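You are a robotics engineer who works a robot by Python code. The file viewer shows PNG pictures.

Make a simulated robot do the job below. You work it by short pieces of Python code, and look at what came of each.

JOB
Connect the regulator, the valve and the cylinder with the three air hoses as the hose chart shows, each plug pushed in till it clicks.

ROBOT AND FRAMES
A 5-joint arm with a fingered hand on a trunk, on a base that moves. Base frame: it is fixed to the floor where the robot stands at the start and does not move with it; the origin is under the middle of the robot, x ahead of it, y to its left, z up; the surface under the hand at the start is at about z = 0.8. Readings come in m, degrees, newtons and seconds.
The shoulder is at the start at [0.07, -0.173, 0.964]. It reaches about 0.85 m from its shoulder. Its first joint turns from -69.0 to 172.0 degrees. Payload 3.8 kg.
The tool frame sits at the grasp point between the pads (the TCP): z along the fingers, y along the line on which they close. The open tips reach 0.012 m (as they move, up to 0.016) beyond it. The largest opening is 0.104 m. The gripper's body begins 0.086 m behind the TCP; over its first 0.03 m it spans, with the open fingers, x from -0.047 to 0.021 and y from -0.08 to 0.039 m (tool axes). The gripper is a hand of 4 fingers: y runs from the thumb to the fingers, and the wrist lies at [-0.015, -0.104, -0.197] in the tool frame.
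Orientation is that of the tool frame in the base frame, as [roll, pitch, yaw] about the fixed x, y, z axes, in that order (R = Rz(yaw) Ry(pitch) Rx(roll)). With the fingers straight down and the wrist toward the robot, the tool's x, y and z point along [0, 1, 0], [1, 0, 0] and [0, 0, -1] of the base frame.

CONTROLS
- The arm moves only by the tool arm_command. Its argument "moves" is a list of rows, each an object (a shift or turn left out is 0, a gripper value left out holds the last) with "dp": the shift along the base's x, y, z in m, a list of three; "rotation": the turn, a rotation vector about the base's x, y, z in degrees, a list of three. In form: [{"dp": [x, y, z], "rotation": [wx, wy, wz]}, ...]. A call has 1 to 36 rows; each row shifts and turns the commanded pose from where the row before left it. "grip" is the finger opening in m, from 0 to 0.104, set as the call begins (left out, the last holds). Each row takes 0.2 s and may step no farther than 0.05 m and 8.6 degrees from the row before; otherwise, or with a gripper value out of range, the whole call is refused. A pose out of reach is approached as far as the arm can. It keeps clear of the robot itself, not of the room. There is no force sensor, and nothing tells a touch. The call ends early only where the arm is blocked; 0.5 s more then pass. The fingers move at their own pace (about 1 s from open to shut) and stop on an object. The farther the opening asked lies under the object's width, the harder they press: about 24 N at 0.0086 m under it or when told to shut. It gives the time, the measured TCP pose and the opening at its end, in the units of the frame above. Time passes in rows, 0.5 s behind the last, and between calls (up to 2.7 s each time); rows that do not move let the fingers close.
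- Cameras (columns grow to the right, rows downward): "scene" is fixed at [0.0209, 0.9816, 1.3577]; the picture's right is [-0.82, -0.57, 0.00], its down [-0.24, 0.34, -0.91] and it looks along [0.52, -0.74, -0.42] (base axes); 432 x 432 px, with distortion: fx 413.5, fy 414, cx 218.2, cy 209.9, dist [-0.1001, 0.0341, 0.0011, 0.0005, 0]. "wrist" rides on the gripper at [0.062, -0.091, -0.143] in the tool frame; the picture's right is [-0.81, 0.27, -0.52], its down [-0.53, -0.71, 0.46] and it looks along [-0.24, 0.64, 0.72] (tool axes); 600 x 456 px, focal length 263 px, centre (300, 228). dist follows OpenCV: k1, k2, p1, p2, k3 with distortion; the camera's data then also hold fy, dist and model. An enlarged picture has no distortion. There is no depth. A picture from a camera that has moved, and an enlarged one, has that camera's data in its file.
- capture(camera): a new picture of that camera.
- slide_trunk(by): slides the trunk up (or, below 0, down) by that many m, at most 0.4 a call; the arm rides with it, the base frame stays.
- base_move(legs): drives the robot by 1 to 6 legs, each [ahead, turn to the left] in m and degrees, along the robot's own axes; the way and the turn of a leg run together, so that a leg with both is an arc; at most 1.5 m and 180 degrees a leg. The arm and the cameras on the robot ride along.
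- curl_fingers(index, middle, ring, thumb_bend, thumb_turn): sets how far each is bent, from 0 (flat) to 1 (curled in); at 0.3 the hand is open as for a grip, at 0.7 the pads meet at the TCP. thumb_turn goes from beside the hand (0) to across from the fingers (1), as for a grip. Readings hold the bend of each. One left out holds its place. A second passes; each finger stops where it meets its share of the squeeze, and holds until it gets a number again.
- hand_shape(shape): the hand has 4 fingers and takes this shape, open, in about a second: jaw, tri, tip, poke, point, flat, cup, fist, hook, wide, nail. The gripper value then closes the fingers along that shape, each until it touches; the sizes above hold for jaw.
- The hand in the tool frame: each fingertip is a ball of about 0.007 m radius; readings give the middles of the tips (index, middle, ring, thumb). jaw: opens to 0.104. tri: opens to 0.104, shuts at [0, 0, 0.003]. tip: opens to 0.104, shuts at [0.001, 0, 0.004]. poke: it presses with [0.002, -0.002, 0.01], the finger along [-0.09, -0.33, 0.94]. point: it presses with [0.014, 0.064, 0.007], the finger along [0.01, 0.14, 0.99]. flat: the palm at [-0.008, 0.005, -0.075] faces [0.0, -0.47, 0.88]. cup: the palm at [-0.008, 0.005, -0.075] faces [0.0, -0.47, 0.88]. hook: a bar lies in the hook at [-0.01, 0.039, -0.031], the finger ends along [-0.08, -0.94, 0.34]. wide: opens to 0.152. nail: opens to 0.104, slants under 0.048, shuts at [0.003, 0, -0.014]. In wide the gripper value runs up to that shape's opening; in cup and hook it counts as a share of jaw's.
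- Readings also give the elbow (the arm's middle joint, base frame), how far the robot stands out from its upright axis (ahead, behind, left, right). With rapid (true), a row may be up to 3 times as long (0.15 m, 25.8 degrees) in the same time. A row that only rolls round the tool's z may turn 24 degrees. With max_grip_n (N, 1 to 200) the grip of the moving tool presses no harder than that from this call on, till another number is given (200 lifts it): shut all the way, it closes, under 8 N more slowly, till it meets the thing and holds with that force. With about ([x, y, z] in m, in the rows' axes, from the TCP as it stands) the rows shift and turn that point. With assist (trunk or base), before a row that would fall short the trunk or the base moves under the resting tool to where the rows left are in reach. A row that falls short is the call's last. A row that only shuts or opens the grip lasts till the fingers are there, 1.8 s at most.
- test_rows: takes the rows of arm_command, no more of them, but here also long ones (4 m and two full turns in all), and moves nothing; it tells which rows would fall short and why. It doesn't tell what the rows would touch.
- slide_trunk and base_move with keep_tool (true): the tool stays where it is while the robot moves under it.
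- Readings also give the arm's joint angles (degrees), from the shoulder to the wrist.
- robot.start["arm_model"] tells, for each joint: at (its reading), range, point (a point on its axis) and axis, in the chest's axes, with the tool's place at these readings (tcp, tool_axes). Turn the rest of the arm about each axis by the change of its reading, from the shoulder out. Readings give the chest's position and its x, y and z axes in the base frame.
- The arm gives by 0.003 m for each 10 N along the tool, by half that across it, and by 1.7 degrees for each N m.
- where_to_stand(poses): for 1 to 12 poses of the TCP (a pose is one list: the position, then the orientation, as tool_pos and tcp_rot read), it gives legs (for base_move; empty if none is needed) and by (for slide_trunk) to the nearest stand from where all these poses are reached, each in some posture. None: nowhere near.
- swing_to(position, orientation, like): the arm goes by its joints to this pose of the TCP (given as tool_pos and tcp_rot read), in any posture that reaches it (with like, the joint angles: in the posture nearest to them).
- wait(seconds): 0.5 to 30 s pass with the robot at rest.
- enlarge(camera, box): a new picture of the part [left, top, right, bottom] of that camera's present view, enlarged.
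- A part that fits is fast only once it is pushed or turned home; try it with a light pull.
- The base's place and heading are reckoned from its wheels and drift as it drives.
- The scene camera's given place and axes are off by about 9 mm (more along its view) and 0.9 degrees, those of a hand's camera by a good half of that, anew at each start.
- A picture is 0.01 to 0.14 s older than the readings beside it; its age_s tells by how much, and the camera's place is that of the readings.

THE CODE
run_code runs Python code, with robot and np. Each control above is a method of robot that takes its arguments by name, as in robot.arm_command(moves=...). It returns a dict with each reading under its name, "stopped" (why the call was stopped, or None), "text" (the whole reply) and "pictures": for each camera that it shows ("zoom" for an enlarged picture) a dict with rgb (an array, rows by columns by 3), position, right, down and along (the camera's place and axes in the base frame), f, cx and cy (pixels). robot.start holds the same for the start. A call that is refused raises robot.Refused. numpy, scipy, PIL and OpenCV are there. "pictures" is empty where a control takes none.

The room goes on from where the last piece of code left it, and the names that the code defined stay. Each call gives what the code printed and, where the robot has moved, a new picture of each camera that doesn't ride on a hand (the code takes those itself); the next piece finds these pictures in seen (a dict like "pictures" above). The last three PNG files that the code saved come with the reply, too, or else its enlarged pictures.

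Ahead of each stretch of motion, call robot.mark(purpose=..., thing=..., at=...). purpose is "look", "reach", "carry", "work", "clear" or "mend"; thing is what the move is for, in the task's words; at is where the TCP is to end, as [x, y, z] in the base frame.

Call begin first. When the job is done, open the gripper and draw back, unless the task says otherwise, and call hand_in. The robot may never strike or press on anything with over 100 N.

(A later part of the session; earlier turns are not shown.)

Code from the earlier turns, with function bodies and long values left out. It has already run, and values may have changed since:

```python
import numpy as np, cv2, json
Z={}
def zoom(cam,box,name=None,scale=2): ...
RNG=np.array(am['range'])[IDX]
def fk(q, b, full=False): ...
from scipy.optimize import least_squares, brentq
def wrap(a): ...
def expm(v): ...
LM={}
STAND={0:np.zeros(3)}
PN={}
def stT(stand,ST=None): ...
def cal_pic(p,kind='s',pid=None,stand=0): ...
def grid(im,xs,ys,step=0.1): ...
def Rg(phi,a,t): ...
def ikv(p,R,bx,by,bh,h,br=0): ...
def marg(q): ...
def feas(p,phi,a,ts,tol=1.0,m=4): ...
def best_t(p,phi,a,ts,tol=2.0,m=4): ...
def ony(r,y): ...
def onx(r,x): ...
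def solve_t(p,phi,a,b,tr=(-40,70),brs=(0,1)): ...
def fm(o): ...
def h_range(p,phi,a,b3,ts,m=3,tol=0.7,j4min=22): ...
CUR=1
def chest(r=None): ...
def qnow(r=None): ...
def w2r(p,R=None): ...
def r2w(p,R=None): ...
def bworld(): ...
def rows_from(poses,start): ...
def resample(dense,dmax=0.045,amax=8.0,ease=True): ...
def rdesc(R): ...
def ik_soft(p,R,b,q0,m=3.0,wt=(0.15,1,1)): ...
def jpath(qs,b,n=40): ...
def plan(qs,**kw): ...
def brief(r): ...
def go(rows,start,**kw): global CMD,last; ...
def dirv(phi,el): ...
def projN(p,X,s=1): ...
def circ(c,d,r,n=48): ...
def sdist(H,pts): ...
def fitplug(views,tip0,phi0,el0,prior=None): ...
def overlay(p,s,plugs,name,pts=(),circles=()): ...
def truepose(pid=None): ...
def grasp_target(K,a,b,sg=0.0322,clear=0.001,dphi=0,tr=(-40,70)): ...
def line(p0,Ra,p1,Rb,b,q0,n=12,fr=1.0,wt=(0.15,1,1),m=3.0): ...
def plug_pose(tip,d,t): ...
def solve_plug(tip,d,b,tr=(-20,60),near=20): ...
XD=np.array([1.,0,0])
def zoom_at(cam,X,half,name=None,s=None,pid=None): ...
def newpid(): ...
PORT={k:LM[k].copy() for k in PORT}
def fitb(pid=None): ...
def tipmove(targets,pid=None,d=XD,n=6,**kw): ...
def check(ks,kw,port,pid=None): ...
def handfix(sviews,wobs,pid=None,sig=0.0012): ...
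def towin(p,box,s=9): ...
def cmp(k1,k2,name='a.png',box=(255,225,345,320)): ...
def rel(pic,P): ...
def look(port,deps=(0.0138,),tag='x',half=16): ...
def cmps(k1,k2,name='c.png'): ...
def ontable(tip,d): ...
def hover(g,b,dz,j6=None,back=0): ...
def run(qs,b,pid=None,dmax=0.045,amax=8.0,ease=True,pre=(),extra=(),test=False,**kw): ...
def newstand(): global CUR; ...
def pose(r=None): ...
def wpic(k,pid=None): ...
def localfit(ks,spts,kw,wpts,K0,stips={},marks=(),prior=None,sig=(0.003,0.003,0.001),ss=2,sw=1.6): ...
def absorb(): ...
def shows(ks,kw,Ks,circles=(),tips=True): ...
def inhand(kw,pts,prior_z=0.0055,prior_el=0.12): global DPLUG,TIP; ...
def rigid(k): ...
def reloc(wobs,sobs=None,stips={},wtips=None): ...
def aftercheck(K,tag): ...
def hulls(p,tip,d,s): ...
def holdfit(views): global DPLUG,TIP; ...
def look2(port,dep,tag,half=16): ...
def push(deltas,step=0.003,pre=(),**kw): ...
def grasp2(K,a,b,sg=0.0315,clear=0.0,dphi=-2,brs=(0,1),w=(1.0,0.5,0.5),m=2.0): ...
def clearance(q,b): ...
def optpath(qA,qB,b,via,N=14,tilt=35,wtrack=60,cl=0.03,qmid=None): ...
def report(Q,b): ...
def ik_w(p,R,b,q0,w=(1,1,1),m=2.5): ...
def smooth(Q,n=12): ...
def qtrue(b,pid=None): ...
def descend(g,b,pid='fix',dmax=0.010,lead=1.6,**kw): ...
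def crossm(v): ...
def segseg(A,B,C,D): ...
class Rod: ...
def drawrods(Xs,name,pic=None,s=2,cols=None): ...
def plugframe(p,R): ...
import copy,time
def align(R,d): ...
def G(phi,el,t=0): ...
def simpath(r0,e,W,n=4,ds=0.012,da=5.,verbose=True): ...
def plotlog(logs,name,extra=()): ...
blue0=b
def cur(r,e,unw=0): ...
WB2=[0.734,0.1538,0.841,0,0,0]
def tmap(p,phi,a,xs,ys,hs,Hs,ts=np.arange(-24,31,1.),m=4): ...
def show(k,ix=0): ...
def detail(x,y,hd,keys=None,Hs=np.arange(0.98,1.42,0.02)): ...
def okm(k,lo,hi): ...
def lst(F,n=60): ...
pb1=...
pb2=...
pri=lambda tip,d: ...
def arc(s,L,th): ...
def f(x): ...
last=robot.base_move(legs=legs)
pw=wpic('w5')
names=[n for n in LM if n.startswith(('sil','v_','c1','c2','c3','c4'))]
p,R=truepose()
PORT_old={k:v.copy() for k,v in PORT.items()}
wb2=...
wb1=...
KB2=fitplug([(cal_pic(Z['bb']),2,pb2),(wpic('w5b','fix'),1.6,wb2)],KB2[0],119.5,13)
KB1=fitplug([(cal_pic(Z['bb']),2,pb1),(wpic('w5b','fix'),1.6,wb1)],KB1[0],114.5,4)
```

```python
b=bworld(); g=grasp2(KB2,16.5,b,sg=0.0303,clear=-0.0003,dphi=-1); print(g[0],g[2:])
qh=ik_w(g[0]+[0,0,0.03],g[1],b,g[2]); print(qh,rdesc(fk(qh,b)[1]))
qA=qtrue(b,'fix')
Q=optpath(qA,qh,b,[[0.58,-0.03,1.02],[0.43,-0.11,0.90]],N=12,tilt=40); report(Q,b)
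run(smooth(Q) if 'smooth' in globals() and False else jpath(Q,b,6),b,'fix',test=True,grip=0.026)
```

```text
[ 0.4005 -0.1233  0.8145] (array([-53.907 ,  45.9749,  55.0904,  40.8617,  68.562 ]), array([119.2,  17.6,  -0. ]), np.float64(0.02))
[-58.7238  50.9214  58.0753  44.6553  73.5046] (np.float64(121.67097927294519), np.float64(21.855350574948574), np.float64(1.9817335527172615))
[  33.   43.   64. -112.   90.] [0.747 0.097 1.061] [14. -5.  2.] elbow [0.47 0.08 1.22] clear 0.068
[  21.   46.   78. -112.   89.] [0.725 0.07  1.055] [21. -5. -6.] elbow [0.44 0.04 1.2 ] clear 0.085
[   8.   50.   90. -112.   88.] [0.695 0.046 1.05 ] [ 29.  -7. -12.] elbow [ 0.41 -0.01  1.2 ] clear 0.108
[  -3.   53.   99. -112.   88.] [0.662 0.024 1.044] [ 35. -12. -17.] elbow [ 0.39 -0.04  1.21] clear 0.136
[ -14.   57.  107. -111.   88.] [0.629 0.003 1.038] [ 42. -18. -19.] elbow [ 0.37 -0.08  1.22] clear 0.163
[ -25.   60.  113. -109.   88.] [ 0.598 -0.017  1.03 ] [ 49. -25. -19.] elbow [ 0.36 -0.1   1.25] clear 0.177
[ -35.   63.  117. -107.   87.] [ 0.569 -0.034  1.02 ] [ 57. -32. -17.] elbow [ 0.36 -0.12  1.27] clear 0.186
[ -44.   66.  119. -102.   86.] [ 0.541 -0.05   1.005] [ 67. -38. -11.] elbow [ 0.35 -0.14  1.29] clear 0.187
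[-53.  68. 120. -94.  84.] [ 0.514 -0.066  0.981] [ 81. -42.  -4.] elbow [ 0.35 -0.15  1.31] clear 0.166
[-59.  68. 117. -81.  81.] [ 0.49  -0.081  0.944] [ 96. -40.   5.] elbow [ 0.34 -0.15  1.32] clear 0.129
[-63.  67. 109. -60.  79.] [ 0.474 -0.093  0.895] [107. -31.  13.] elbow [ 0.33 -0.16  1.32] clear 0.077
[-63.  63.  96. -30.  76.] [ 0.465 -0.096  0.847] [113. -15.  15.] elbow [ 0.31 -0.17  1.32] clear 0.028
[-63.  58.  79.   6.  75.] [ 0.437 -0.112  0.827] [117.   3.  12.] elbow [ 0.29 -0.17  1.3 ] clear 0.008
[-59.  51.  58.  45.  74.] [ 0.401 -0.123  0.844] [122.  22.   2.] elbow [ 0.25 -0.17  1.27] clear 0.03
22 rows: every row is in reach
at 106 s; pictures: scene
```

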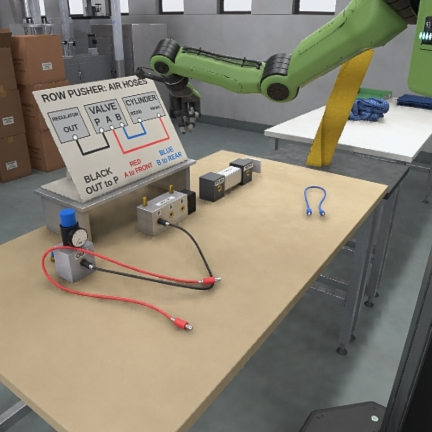

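```python
from scipy.interpolate import PchipInterpolator
def opt2(qA,qB,b,via,N=14,el=(0,25),roll=25,wpos=(25,25,80),wh=0.02,hd=None,cl=0.03,Q0=None,wel=0.15,wsm=0.25,nfev=40):
    V=np.array([fk(qA,b)[0]]+list(via)+[fk(qB,b)[0]]); s=np.r_[0,np.cumsum(np.linalg.norm(np.diff(V,axis=0),axis=1))]
    u=np.linspace(0,1,N+2)[1:-1]; Vf=PchipInterpolator(np.linspace(0,1,len(V)),V); tgt=Vf(u)
    ht=None if hd is None else PchipInterpolator(np.linspace(0,1,len(hd)),hd)(u)
    Q0_=qA+(qB-qA)*u[:,None] if Q0 is None else PchipInterpolator(np.linspace(0,1,len(Q0)),np.array(Q0))(u)
    def loc(i,q):
        p,R=fk(q,b); h,e,t=rdesc(R)
        return np.r_[(p-tgt[i])*wpos,max(0,el[0]-e,e-el[1])*wel,max(0,abs(t)-roll)*wel,0 if ht is None else wrap(h-ht[i])*wh,np.maximum(0,cl*min(1,5*min(u[i],1-u[i]))-clearance(q,b))*300]
    D2=np.diff(np.eye(N+2),2,axis=0)*wsm; D1=np.diff(np.eye(N+2),axis=0)*0.05; DD=np.vstack([D2,D1]); JD=np.kron(DD[:,1:-1],np.eye(5))
    def f(x):
        Q=np.vstack([qA,x.reshape(N,5),qB]); return np.concatenate([(DD@Q).ravel()]+[loc(i,Q[i+1]) for i in range(N)])
    def jac(x):
        from scipy.linalg import block_diag
        Q=x.reshape(N,5); B=[]
        for i in range(N):
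            r0=loc(i,Q[i]); B.append(np.array([(loc(i,Q[i]+1e-3*e)-r0)/1e-3 for e in np.eye(5)]).T)
        return np.vstack([JD,block_diag(*B)])
    lo,hi=np.tile(RNG[:,0]+3,N),np.tile(RNG[:,1]-3,N); lo[2::5]=20
    sol=least_squares(f,np.clip(Q0_.ravel(),lo+1e-2,hi-1e-2),jac,bounds=(lo,hi),max_nfev=nfev); print('cost',round(sol.cost,1))
    return [qA]+list(sol.x.reshape(N,5))+[qB]
TIP=np.array([0.0303,-0.0015,0.0075]); DPLUG=np.array([0.995,-0.05,0.07]); DPLUG/=np.linalg.norm(DPLUG)
tB,qB=solve_plug(PORT['B']-XD*0.04,XD,b,near=10); print(tB,qB)
Qc=opt2(g[2],qB,b,[[0.42,-0.11,0.86],[0.48,-0.06,0.89],[0.54,0.0,0.90],[0.59,0.07,0.885]],N=16,el=(0,25),roll=25,hd=[119,100,60,30,15,3]); report(Qc,b)
```

```text
7.003510603536388 [ 17.573   27.489   58.2013 -93.5718 126.2021]
cost 16.0
[-54.  46.  55.  41.  69.] [ 0.401 -0.123  0.814] [119.  18.  -0.] elbow [ 0.24 -0.16  1.25] clear 0.0
[-57.  49.  58.  40.  77.] [ 0.404 -0.123  0.829] [115.  21.   4.] elbow [ 0.25 -0.17  1.26] clear 0.014
[-59.  52.  61.  39.  86.] [ 0.411 -0.121  0.843] [109.  24.   8.] elbow [ 0.26 -0.17  1.28] clear 0.026
[-61.  56.  63.  37.  94.] [ 0.421 -0.118  0.855] [103.  26.  12.] elbow [ 0.27 -0.17  1.29] clear 0.037
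[-63.  59.  65.  34. 103.] [ 0.439 -0.108  0.865] [97. 27. 15.] elbow [ 0.29 -0.17  1.31] clear 0.046
[-63.  63.  68.  30. 112.] [ 0.464 -0.09   0.874] [92. 28. 18.] elbow [ 0.31 -0.17  1.32] clear 0.054
[-63.  67.  72.  25. 120.] [ 0.488 -0.067  0.881] [87. 27. 20.] elbow [ 0.33 -0.16  1.32] clear 0.06
[-63.  70.  77.  18. 127.] [ 0.51  -0.042  0.886] [82. 26. 22.] elbow [ 0.35 -0.15  1.33] clear 0.065
[-63.  73.  82.  10. 134.] [ 0.525 -0.02   0.888] [77. 24. 22.] elbow [ 0.36 -0.15  1.34] clear 0.067
[-62.  74.  88.  -1. 139.] [0.54  0.002 0.889] [72. 23. 20.] elbow [ 0.37 -0.14  1.34] clear 0.069
[-59.  73.  93. -14. 141.] [0.555 0.02  0.891] [67. 23. 16.] elbow [ 0.36 -0.14  1.33] clear 0.072
[-54.  68.  98. -27. 142.] [0.567 0.033 0.893] [60. 23. 11.] elbow [ 0.35 -0.15  1.31] clear 0.075
[-47.  61. 100. -40. 141.] [0.579 0.042 0.892] [50. 25.  8.] elbow [ 0.32 -0.14  1.28] clear 0.075
[-37.  53. 100. -53. 139.] [0.595 0.054 0.888] [40. 26.  6.] elbow [ 0.31 -0.13  1.23] clear 0.072
[-25.  45.  96. -64. 136.] [0.618 0.071 0.88 ] [28. 26.  6.] elbow [ 0.3  -0.09  1.18] clear 0.064
[-11.  38.  87. -75. 133.] [0.644 0.092 0.87 ] [16. 23.  7.] elbow [ 0.32 -0.03  1.14] clear 0.053
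[  3.  32.  74. -85. 130.] [0.658 0.117 0.856] [ 5. 16.  7.] elbow [0.35 0.04 1.13] clear 0.039
[ 18.  27.  58. -94. 126.] [0.65  0.153 0.846] [-3.  4.  7.] elbow [0.38 0.11 1.13] clear 0.03
at 106 s; pictures: none, as the robot has not moved
```

```python
def simQ(r0,e,Q,b,n=2,show=True):
    r=copy.deepcopy(r0); QQ=smooth(Q,n); log=[r.nodes()]; M=[]
    t0,R0=r.plug(e); p,R=fk(QQ[0],b); ti,Ri=plugframe(p,R); A=Ri.T@align(R0,Ri[:,0])
    for q in QQ:
        ti,Ri=plugframe(*fk(q,b)); r.follow(e,[(ti,Ri@A)],ds=0.012,da=5); log.append(r.nodes()); k=-1 if e else 1
        M.append((Ri.T@r.R[k]@r.moment(e))/0.009*(-1 if e else 1))
    M=np.array(M); o=1-e
    if show: print('torque on plug x,y,z\n',M[::2].T.round(0).astype(int)); print('max',np.linalg.norm(M,axis=1).max().round(1),'other end',r.plug(o)[0].round(3),np.round(rdesc(r.plug(o)[1])[:2],0))
    return r,log,M
c1,log,M=simQ(blue0,1,Qc,b); plotlog(log[::3],'a.png')
Q=opt2(qA,qh,b,[[0.66,0.03,1.0],[0.56,-0.04,0.93],[0.46,-0.10,0.875]],N=14,el=(-15,28),roll=25,wpos=(20,20,40),cl=0.045); report(Q,b)
run(smooth(Q),b,'fix',test=True)
```

```text
torque on plug x,y,z
 [[ 2  0  0  0  0  0  0  0  0  0  0  0  0  0  0  0 -1]
 [ 9  3  2  1  0  0  0 -1 -1 -1 -1  0  0  0  1 -1 -2]
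 [ 1  2  2  0  0  1  2  2  2  2  2  2  2  3  6  3  3]]
max 9.1 other end [0.688 0.101 0.809] [-8.  0.]
cost 12.5
[  33.   43.   64. -112.   90.] [0.747 0.097 1.061] [14. -5.  2.] elbow [0.47 0.08 1.22] clear 0.068
[  21.   46.   76. -108.   92.] [0.735 0.073 1.043] [21. -2. -5.] elbow [0.44 0.04 1.2 ] clear 0.073
[   8.   49.   86. -104.   93.] [0.716 0.054 1.027] [ 29.  -1. -11.] elbow [ 0.41 -0.    1.19] clear 0.086
[ -4.  52.  95. -98.  95.] [0.691 0.037 1.011] [ 39.  -3. -15.] elbow [ 0.38 -0.04  1.2 ] clear 0.107
[-17.  56. 101. -92.  96.] [0.664 0.021 0.994] [ 48.  -6. -17.] elbow [ 0.37 -0.08  1.22] clear 0.114
[-28.  60. 105. -85.  97.] [0.637 0.006 0.975] [ 59. -11. -16.] elbow [ 0.35 -0.11  1.25] clear 0.108
[-38.  64. 107. -75.  98.] [ 0.612 -0.008  0.954] [ 69. -14. -13.] elbow [ 0.35 -0.13  1.28] clear 0.107
[-47.  68. 107. -65.  98.] [ 0.588 -0.021  0.931] [ 80. -17.  -7.] elbow [ 0.35 -0.14  1.3 ] clear 0.109
[-54.  70. 104. -53.  97.] [ 0.565 -0.036  0.908] [ 91. -17.  -1.] elbow [ 0.36 -0.14  1.32] clear 0.093
[-60.  72. 100. -39.  95.] [ 0.544 -0.052  0.886] [100. -14.   6.] elbow [ 0.36 -0.15  1.33] clear 0.07
[-63.  72.  94. -24.  92.] [ 0.529 -0.062  0.871] [108.  -9.  10.] elbow [ 0.36 -0.15  1.34] clear 0.054
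[-63.  72.  87.  -8.  89.] [ 0.52  -0.065  0.864] [114.  -2.  11.] elbow [ 0.36 -0.15  1.34] clear 0.046
[-63.  69.  81.   7.  86.] [ 0.505 -0.074  0.862] [118.   5.  11.] elbow [ 0.34 -0.16  1.33] clear 0.043
[-63.  64.  73.  20.  82.] [ 0.469 -0.099  0.855] [120.  12.  10.] elbow [ 0.32 -0.16  1.32] clear 0.037
[-61.  57.  66.  33.  78.] [ 0.433 -0.117  0.849] [120.  17.   7.] elbow [ 0.28 -0.17  1.3 ] clear 0.032
[-59.  51.  58.  45.  74.] [ 0.401 -0.123  0.844] [122.  22.   2.] elbow [ 0.25 -0.17  1.27] clear 0.03
20 rows: every row is in reach
at 106 s; pictures: scene, a.png
```

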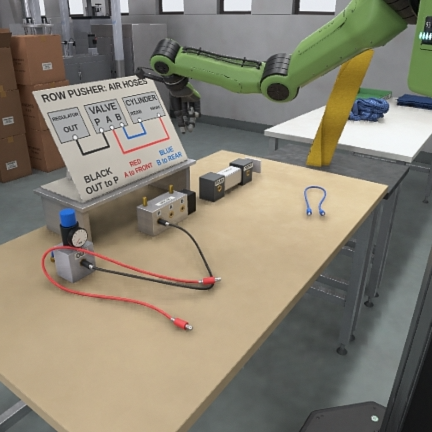

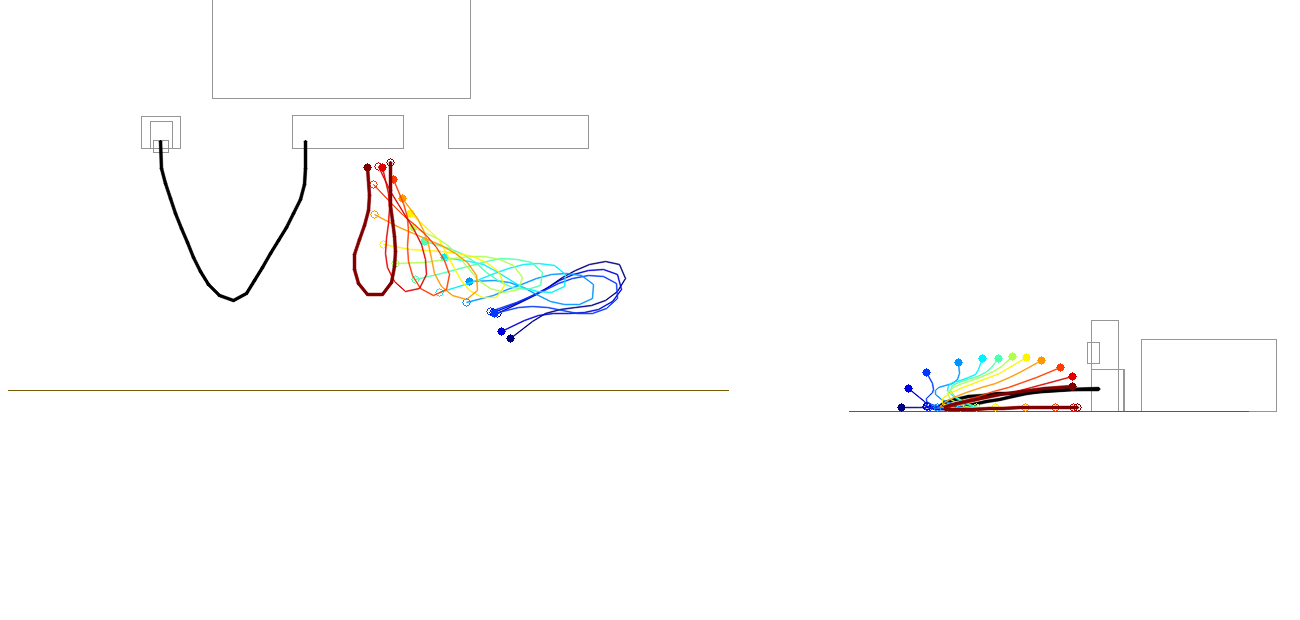

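```python
res=[]
for i,(via,hd) in enumerate([([[0.43,-0.12,0.86],[0.50,-0.10,0.885],[0.56,-0.07,0.89],[0.60,-0.02,0.875],[0.63,0.07,0.86]],[119,100,65,28,3,-3,-3]),
                 ([[0.43,-0.12,0.86],[0.50,-0.08,0.885],[0.55,-0.04,0.89],[0.585,0.01,0.875],[0.62,0.08,0.86]],[119,100,65,28,5,-3,-3])]):
    Qc=opt2(g[2],qB,b,via,N=18,el=(0,25),roll=25,hd=hd,wh=0.05,wpos=(40,40,80))
    c1,log,M=simQ(blue0,1,Qc,b); 
    c1.follow(1,[(np.array(WB2[:3]),align(c1.hold[1][1],XD))]); log.append(c1.nodes()); print(c1.plug(0)[0],rdesc(c1.plug(0)[1]))
    plotlog(log[::3]+[log[-1]],'ab'[i]+'.png'); res.append(Qc)
report(res[0],b)
```

```text
cost 14.1
torque on plug x,y,z
 [[ 2  1  0  0  0  0  0  0  0  0  0  0  0  0  0  0  0  0 -1]
 [ 9  3  2  2  1  1  1  1  0  0  1  1  2  2  2  1  0 -1 -2]
 [ 1  2  3  3  2  2  2  2  2  2  3  3  3  4  3  2  3  5  4]]
max 9.1 other end [0.638 0.008 0.809] [-38.   0.]
[0.6343 0.0084 0.8088] (np.float64(-54.450956906066686), np.float64(0.0819343379738338), np.float64(-15.265727338846167))
cost 13.8
torque on plug x,y,z
 [[ 2  1  0  0  0  0  0  0  0  0  0  0  0  0  0  0  0  0 -1]
 [ 9  3  2  2  1  1  1  0  0  0  1  1  2  2  2  1  0 -1 -2]
 [ 1  2  3  3  1  1  1  2  2  2  2  3  3  4  3  2  3  4  4]]
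max 9.1 other end [0.631 0.001 0.809] [-41.   0.]
[0.628  0.0032 0.8088] (np.float64(-56.73897864969739), np.float64(0.07871592930399085), np.float64(-15.178961188659189))
[-54.  46.  55.  41.  69.] [ 0.401 -0.123  0.814] [119.  18.  -0.] elbow [ 0.24 -0.16  1.25] clear 0.0
[-57.  49.  58.  40.  79.] [ 0.407 -0.124  0.831] [113.  22.   4.] elbow [ 0.25 -0.17  1.27] clear 0.015
[-59.  53.  60.  38.  89.] [ 0.417 -0.123  0.846] [107.  25.   9.] elbow [ 0.26 -0.17  1.28] clear 0.029
[-61.  56.  62.  36. 100.] [ 0.43  -0.123  0.858] [98. 27. 14.] elbow [ 0.28 -0.17  1.3 ] clear 0.039
[-63.  60.  64.  34. 111.] [ 0.449 -0.12   0.868] [89. 27. 18.] elbow [ 0.3  -0.17  1.31] clear 0.048
[-63.  63.  65.  30. 122.] [ 0.474 -0.111  0.875] [79. 27. 22.] elbow [ 0.31 -0.17  1.31] clear 0.054
[-63.  66.  68.  24. 134.] [ 0.501 -0.1    0.88 ] [69. 26. 24.] elbow [ 0.33 -0.16  1.32] clear 0.058
[-63.  68.  71.  17. 144.] [ 0.526 -0.089  0.881] [60. 25. 25.] elbow [ 0.34 -0.16  1.33] clear 0.059
[-63.  70.  75.   7. 154.] [ 0.546 -0.08   0.88 ] [51. 23. 24.] elbow [ 0.35 -0.15  1.33] clear 0.058
[-62.  71.  80.  -5. 160.] [ 0.564 -0.07   0.879] [44. 23. 21.] elbow [ 0.35 -0.15  1.33] clear 0.058
[-59.  69.  85. -19. 164.] [ 0.579 -0.06   0.879] [37. 25. 17.] elbow [ 0.35 -0.15  1.32] clear 0.06
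[-53.  64.  90. -32. 165.] [ 0.588 -0.049  0.879] [30. 27. 12.] elbow [ 0.33 -0.15  1.3 ] clear 0.061
[-46.  58.  93. -45. 163.] [ 0.593 -0.036  0.877] [23. 30.  9.] elbow [ 0.31 -0.15  1.27] clear 0.06
[-38.  52.  93. -57. 159.] [ 0.6   -0.016  0.873] [16. 31.  7.] elbow [ 0.3  -0.13  1.23] clear 0.056
[-28.  46.  92. -67. 154.] [0.61  0.011 0.868] [10. 30.  7.] elbow [ 0.3  -0.1   1.19] clear 0.052
[-18.  40.  89. -75. 149.] [0.621 0.043 0.863] [ 4. 27.  7.] elbow [ 0.3  -0.06  1.16] clear 0.047
[ -9.  36.  84. -82. 144.] [0.633 0.074 0.859] [ 0. 23.  8.] elbow [ 0.32 -0.01  1.14] clear 0.042
[  0.  33.  77. -87. 138.] [0.643 0.101 0.854] [-2. 18.  7.] elbow [0.34 0.03 1.13] clear 0.037
[  9.  30.  68. -91. 132.] [0.649 0.127 0.849] [-3. 11.  7.] elbow [0.36 0.07 1.13] clear 0.032
[ 18.  27.  58. -94. 126.] [0.65  0.153 0.846] [-3.  4.  7.] elbow [0.38 0.11 1.13] clear 0.03
at 106 s; pictures: a.png, b.png
```

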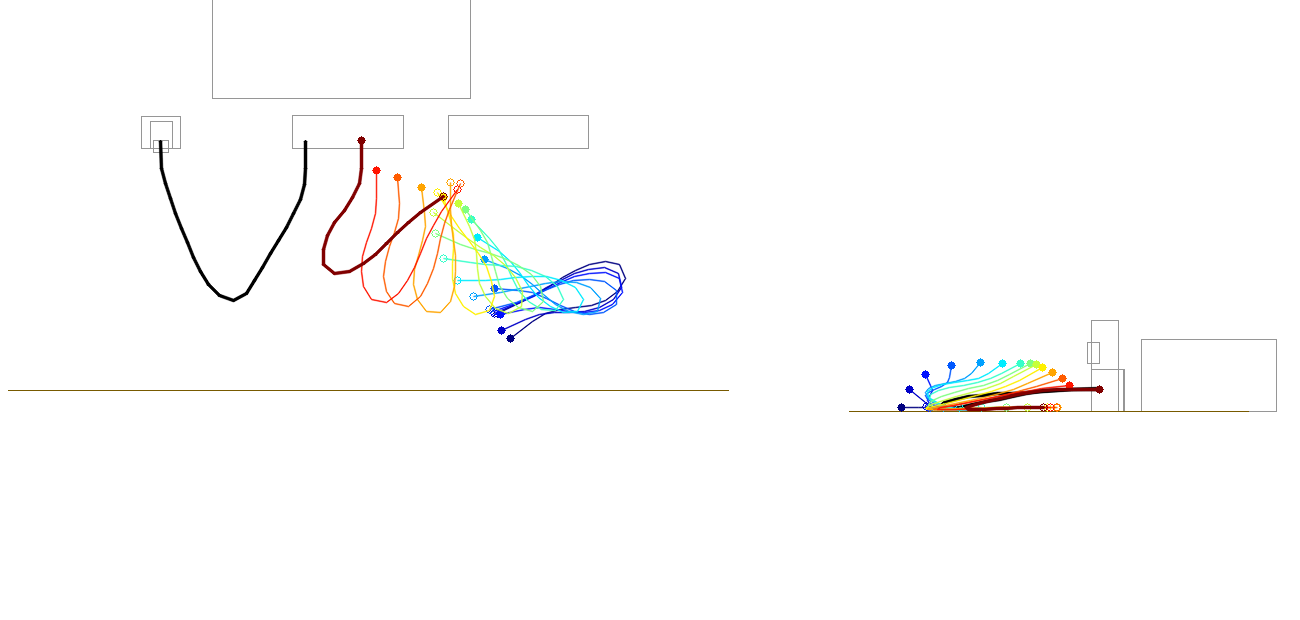

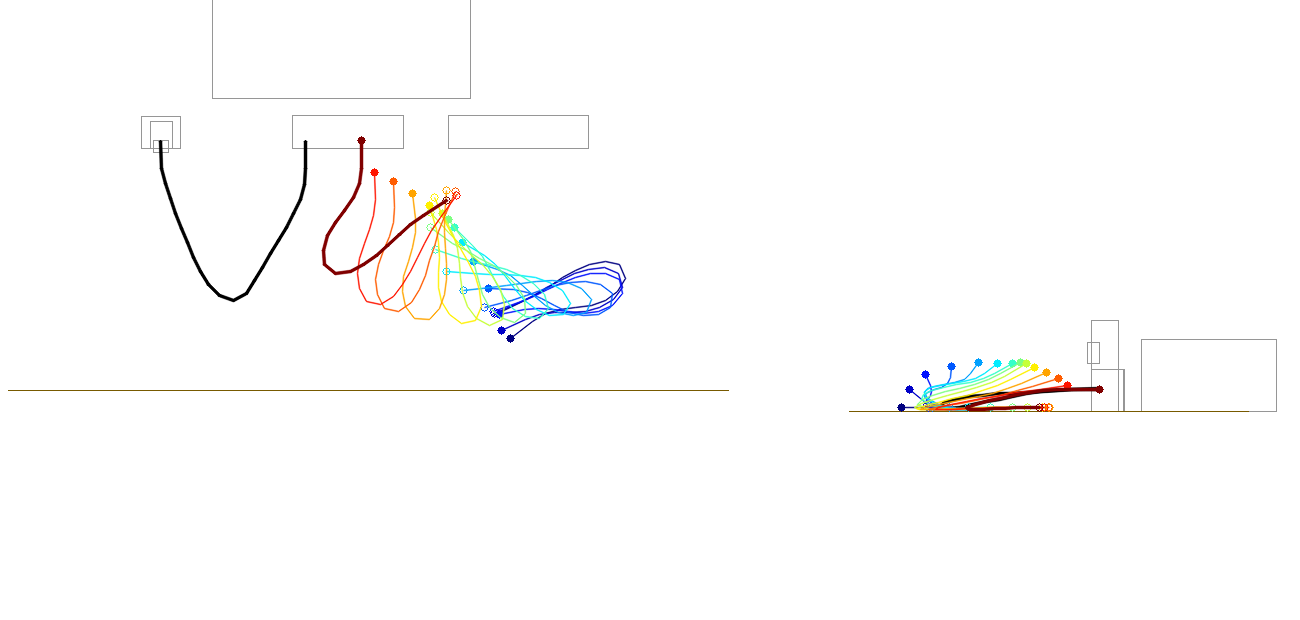

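```python
run(smooth(Q),b,'fix',grip=0.027); PN.pop('fix',None)
aftercheck(KB2,'h1'); print(bworld())
```

```text
20 rows: every row is in reach
stopped None | t 110.3 | world [ 0.4006 -0.1223  0.8428] [121.6  21.9   2. ] | open 0.0279 | q [-58.8  50.9  58.7  44.   73.4] | h 1.4111
   tips [[0.0089, 0.0204, 0.0038], [-0.0085, 0.0211, 0.0038], [-0.0252, -0.0066, -0.0552], [-0.0005, -0.0212, 0.0037]] [0.6, 0.6, 0.95, 0.59, 1.0]
   meas-cmd [ 0.1271  1.0559 -1.5529] [-0.0012  0.0597 -0.051 ]
in tool s=32 [-0.0134  0.0005  0.0298] [0.9877 0.041  0.1508]
[ 0.0195  0.2085 44.4855  1.4111]
at 110 s; pictures: scene, a.png, b.png
```

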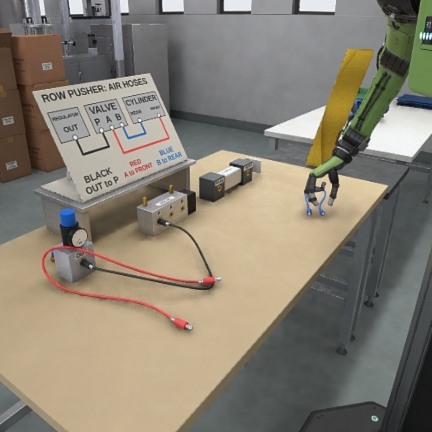

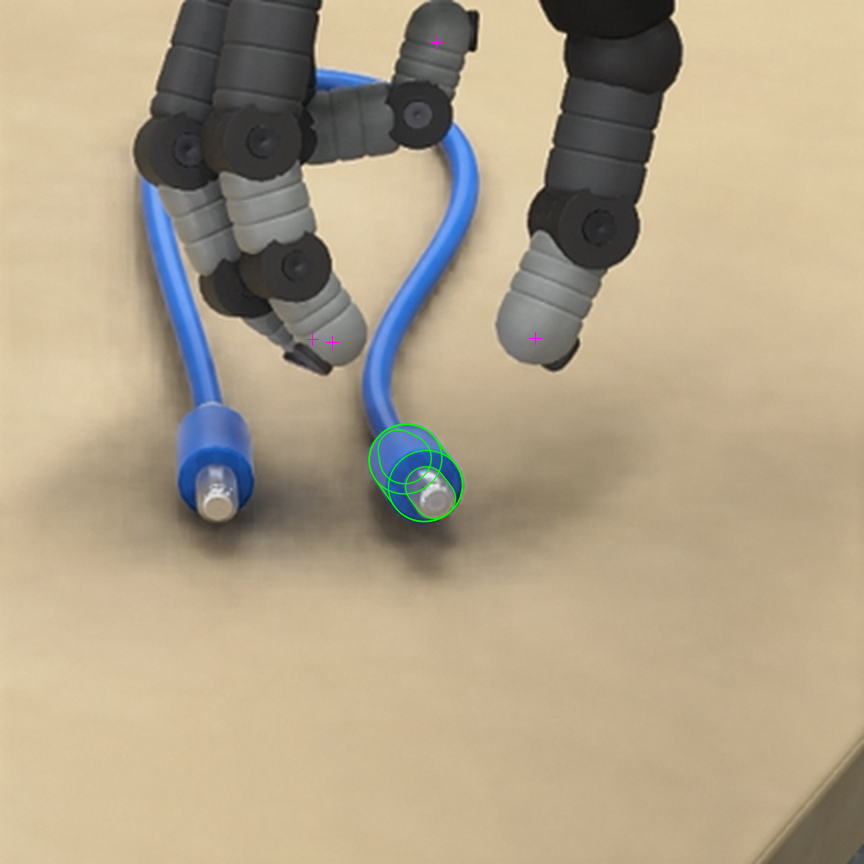

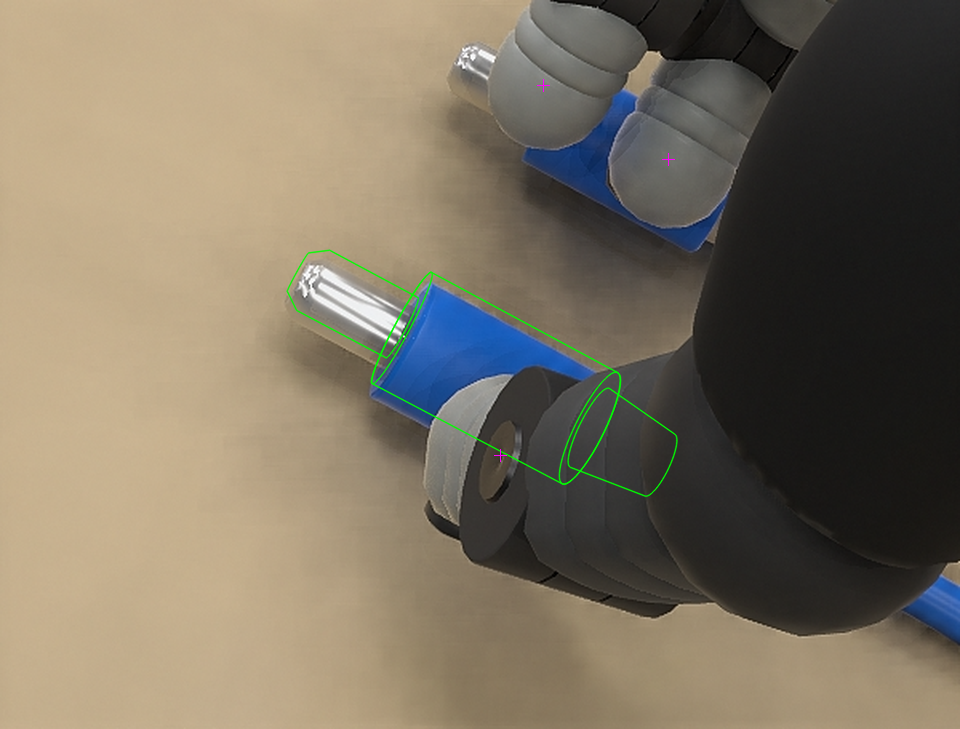

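```python
wp=dict(body=[(470,302),(530,335),(580,365),(400,411),(425,425)],front=[(372,392),(432,284),(395,335)],nip=[(291,295),(310,260),(350,269),(400,296),(320,331),(360,352)])
PN.pop('fix',None); pw=wpic('wh1'); p,R=truepose(); ps=cal_pic(Z['sh1'])
def f(x):
    dl=x/1000; H=hulls(pw,KB2[0]-dl,KB2[1],1.6); mm=((KB2[0]-pw['position'])@pw['along'])/pw['f']/1.6*1000; r=list(x/np.array([3,3,1.]))
    for nm in wp: r+=list(sdist(H[nm],np.array(wp[nm],float))*mm/0.3)
    for i,uv in {0:(334,334),3:(535,327)}.items():
        X=p+dl+R@np.array(last['fingertips'][i]); m2=((X-ps['position'])@ps['along'])/ps['f']/2*1000; r+=list((projN(ps,X,2)[0]-uv)*m2/0.9)
    return np.array(r)
s=least_squares(f,[0,0,0.],loss='soft_l1'); print(s.x,np.abs(s.fun).max())
PN['fix']=np.r_[stT(CUR)[0].T@s.x/1000,0,0,0]
print(rdesc(R)); b=bworld()
left=np.array([-KB2[1][1],KB2[1][0],0])
g=grasp2((KB2[0]+left*0.0012,KB2[1]),16.5,b,sg=0.0303,clear=-0.0003,dphi=-1); print(g[0],g[2:])
shows('sh1','wh1',[KB2])
```

```text
[0.079  0.3496 1.7592] 1.7591565453060518
(np.float64(121.5942175001568), np.float64(21.94322562964535), np.float64(2.0359753583760196))
[ 0.3995 -0.1239  0.8145] (array([-53.9526,  45.8967,  54.9723,  41.0558,  68.4852]), array([119.3,  17.6,  -0. ]), np.float64(0.02))
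at 110 s; pictures: a.png, b.png
```

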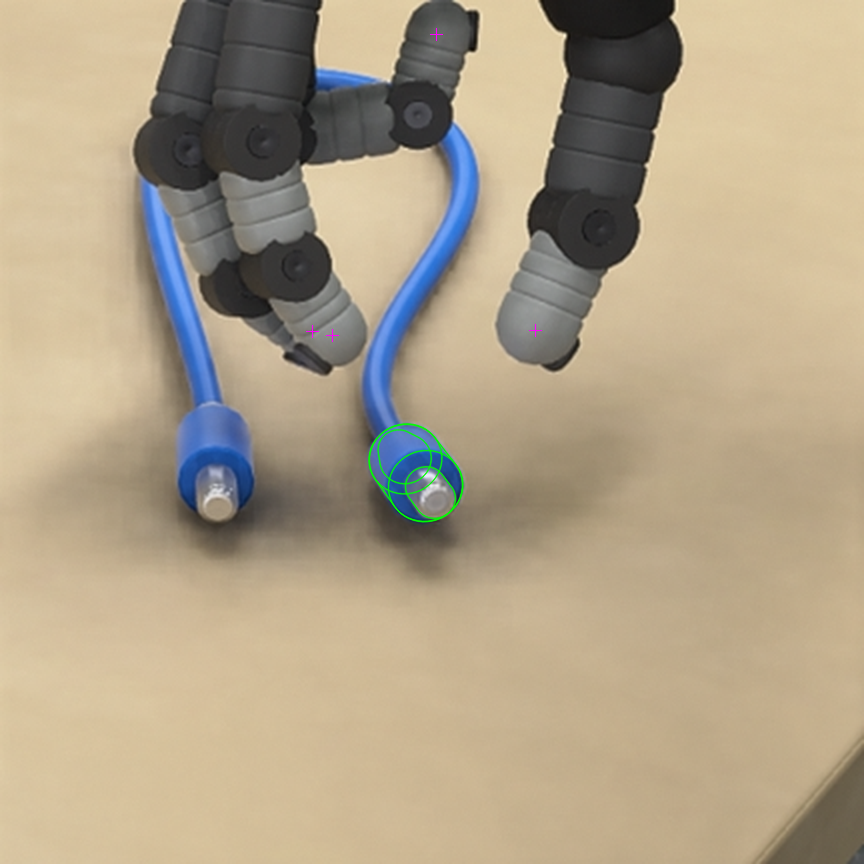

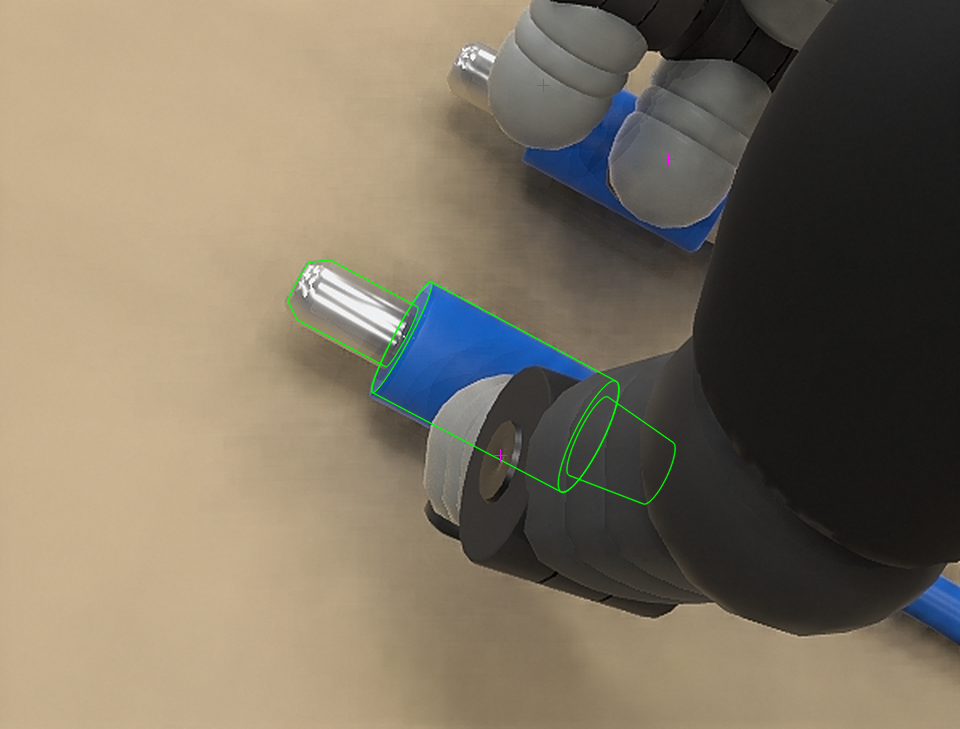

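```python
descend(g,b,grip=0.024); aftercheck(KB2,'g1')
```

```text
[-58.8  51.   58.4  44.4  73.7] [ 0.4007 -0.1219  0.8445] [121.6  22.    2. ]
[-58.   50.1  57.9  43.7  72.8] [ 0.4004 -0.1225  0.8395] [121.2  21.2   1.7]
[-57.3  49.3  57.4  43.1  72. ] [ 0.4001 -0.123   0.8345] [120.8  20.5   1.4]
[-56.5  48.4  56.8  42.6  71.1] [ 0.3997 -0.1235  0.8295] [120.4  19.7   1. ]
[-55.7  47.5  56.2  42.1  70.2] [ 0.3995 -0.1239  0.8245] [120.   19.    0.7]
[-54.8  46.7  55.6  41.5  69.4] [ 0.3995 -0.1239  0.8195] [119.6  18.3   0.3]
[-54.   45.9  55.   41.1  68.5] [ 0.3995 -0.1239  0.8145] [119.3  17.6  -0. ]
5 rows: every row is in reach
stopped None | t 111.9 | world [ 0.3986 -0.126   0.8144] [119.5  17.5  -0.6] | open 0.0227 | q [-53.5  45.6  54.1  41.9  68. ] | h 1.4111
   tips [[0.0085, 0.0188, 0.0041], [-0.0074, 0.0159, 0.0029], [-0.0252, -0.0066, -0.0552], [0.0004, -0.0205, 0.0027]] [0.6, 0.64, 0.95, 0.61, 1.0]
   meas-cmd [-0.8815 -1.6811  1.7215] [ 0.1975 -0.5645  0.0655]
in tool s=32 [-0.0005  0.0029  0.0044] [ 0.9971 -0.0009  0.0761]
at 112 s; pictures: scene, a.png, b.png
```

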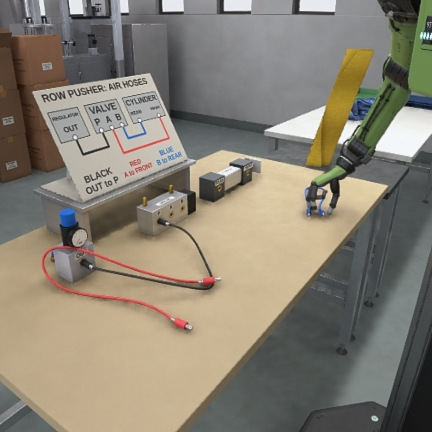

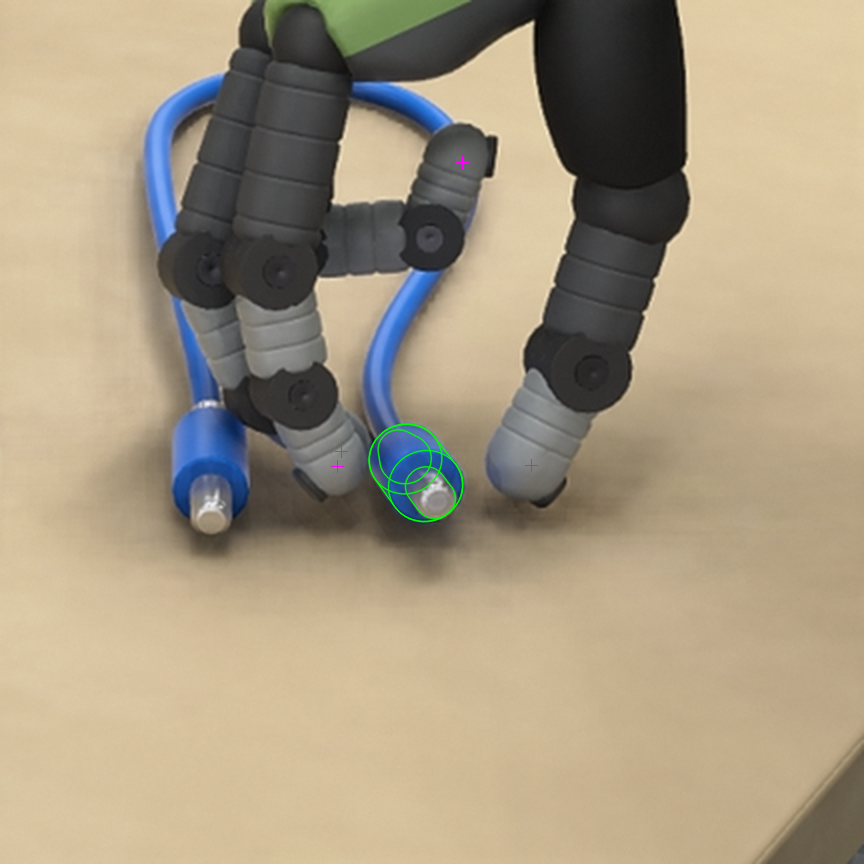

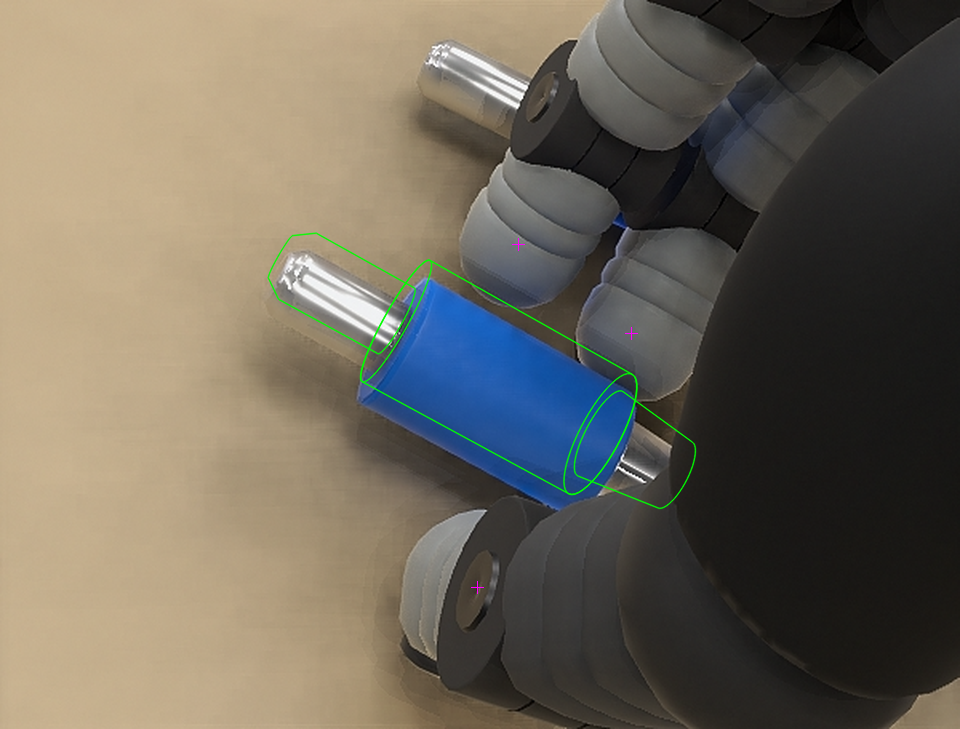

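```python
go([{'dp':[0,0,0]}],pose(),grip=0.010)
aftercheck(KB2,'c1')
```

```text
stopped None | t 113.1 | world [ 0.4002 -0.124   0.8148] [119.4  17.6  -0.2] | open 0.0118 | q [-53.7  45.8  54.8  41.2  68.3] | h 1.4129
   tips [[0.0076, 0.0118, 0.004], [-0.0089, 0.0129, 0.003], [-0.0241, -0.0071, -0.0605], [-0.0001, -0.0134, 0.0026]] [0.66, 0.67, 0.99, 0.66, 1.0]
   meas-cmd [1.6856 1.9547 0.3058] [-0.0781  0.3546 -0.0518]
in tool s=32 [-0.0015  0.0006  0.0044] [ 0.997  -0.0032  0.0778]
at 113 s; pictures: scene, a.png, b.png
```

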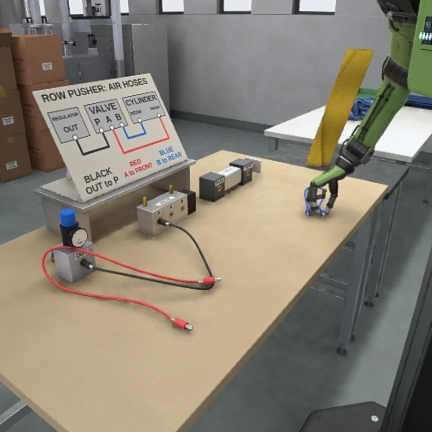

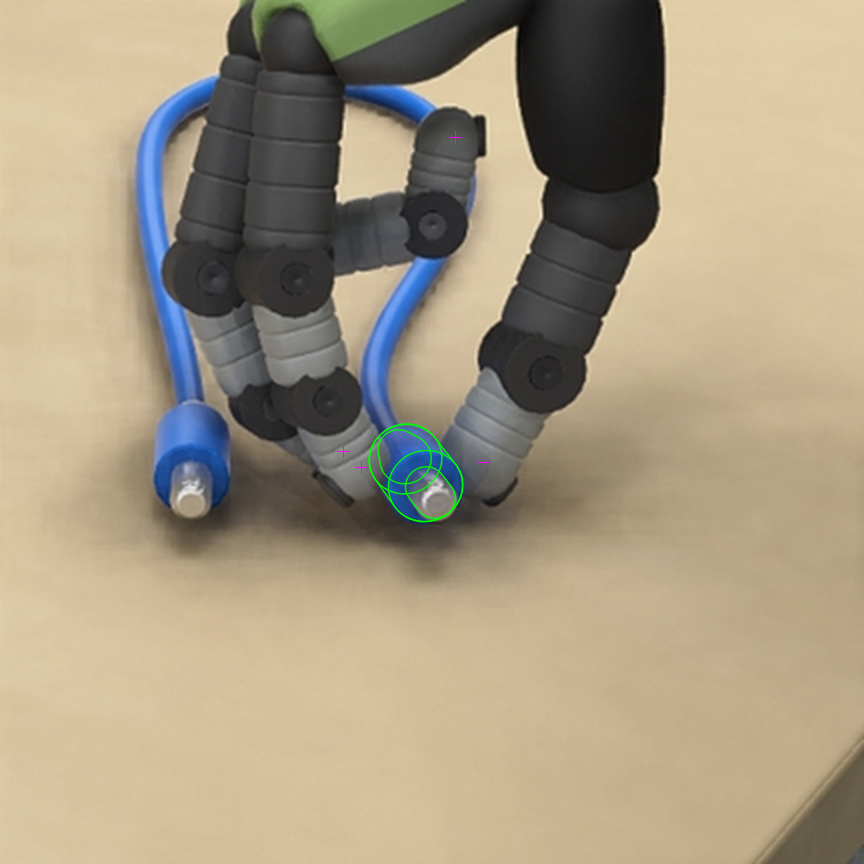

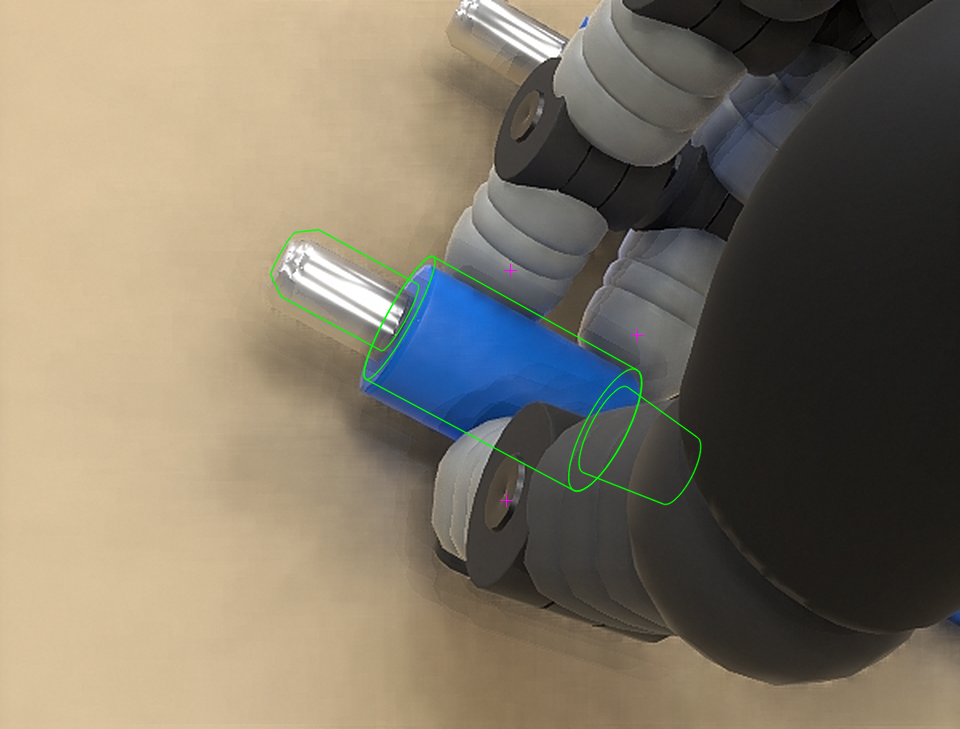

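```python
wp=dict(body=[(470,285),(530,319),(590,353),(400,410),(440,432)],front=[(361,386),(430,265),(390,318)],nip=[(273,277),(295,240),(340,251),(400,284),(305,318),(350,343)])
K=inhand('wc1',wp,prior_z=0.0052,prior_el=0.08)
b=bworld(); qA=qtrue(b)
tB,qB=solve_plug(PORT['B']-XD*0.035,XD,b,near=10); print(tB,qB)
Qc=opt2(qA,qB,b,[[0.43,-0.12,0.86],[0.50,-0.08,0.885],[0.55,-0.04,0.89],[0.585,0.01,0.875],[0.62,0.08,0.86]],N=18,el=(0,25),roll=25,hd=[119,100,65,28,5,-1,-1],wh=0.05,wpos=(40,40,80)); report(Qc[::2],b)
w=w2r(fk(qB,b)[0]); w=w[0] if isinstance(w,tuple) else w
robot.mark(purpose='carry',thing='blue hose plug to valve port B',at=[float(v) for v in w])
run(smooth(Qc),b,dmax=0.035,amax=7)
look2('B',-0.035,'B1',half=20)
```

```text
tip [ 0.385  -0.0972  0.8169] phi,el [118.9536  12.9455] sd [0.72 0.63 1.45 1.08 1.49] rms mm 0.13
TIP [ 0.0301 -0.0002  0.0073] D [0.9966 0.0065 0.0818] s33 [-0.0028 -0.0004  0.0046]
7.8929780727977725 [ 16.6608  27.7745  58.9566 -90.8868 124.2615]
cost 13.1
[-53.  46.  55.  41.  68.] [ 0.4   -0.124  0.815] [119.  17.  -0.] elbow [ 0.23 -0.16  1.25] clear 0.0
[-59.  53.  60.  38.  89.] [ 0.416 -0.124  0.846] [106.  25.   9.] elbow [ 0.26 -0.17  1.28] clear 0.029
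[-63.  60.  65.  31. 111.] [ 0.45  -0.115  0.867] [88. 27. 18.] elbow [ 0.3  -0.17  1.31] clear 0.047
[-63.  67.  72.  20. 134.] [ 0.502 -0.081  0.879] [69. 26. 24.] elbow [ 0.33 -0.16  1.33] clear 0.057
[-63.  70.  81.   1. 153.] [ 0.539 -0.052  0.88 ] [52. 23. 24.] elbow [ 0.35 -0.15  1.33] clear 0.058
[-58.  67.  92. -24. 163.] [ 0.565 -0.028  0.881] [37. 26. 17.] elbow [ 0.34 -0.15  1.32] clear 0.061
[-45.  56.  97. -49. 161.] [ 0.577 -0.006  0.878] [22. 30. 11.] elbow [ 0.3  -0.14  1.26] clear 0.06
[-28.  44.  95. -69. 153.] [0.596 0.035 0.868] [ 9. 29.  9.] elbow [ 0.29 -0.09  1.18] clear 0.051
[ -9.  35.  86. -82. 142.] [0.624 0.083 0.858] [ 2. 23.  8.] elbow [ 0.31 -0.02  1.13] clear 0.041
[  8.  30.  69. -89. 130.] [0.649 0.129 0.849] [-0. 12.  8.] elbow [0.36 0.06 1.13] clear 0.032
23 rows: every row is in reach
stopped None | t 118.2 | world [0.6536 0.1528 0.8448] [-0.3  4.7  7.8] | open 0.0126 | q [ 16.3  27.8  59.6 -91.3 124.4] | h 1.4128
   tips [[0.0085, 0.0123, 0.0039], [-0.0094, 0.012, 0.0027], [-0.0264, -0.0049, -0.0662], [-0.0001, -0.0134, 0.0026]] [0.67, 0.67, 1.0, 0.65, 1.0]
   meas-cmd [-1.2218  0.3527 -1.1311] [-0.0428  0.0194 -0.0432]
by readings tip-port [-35.9713   0.2164  -1.0205]
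at 118 s; pictures: scene, a.png, b.png
```

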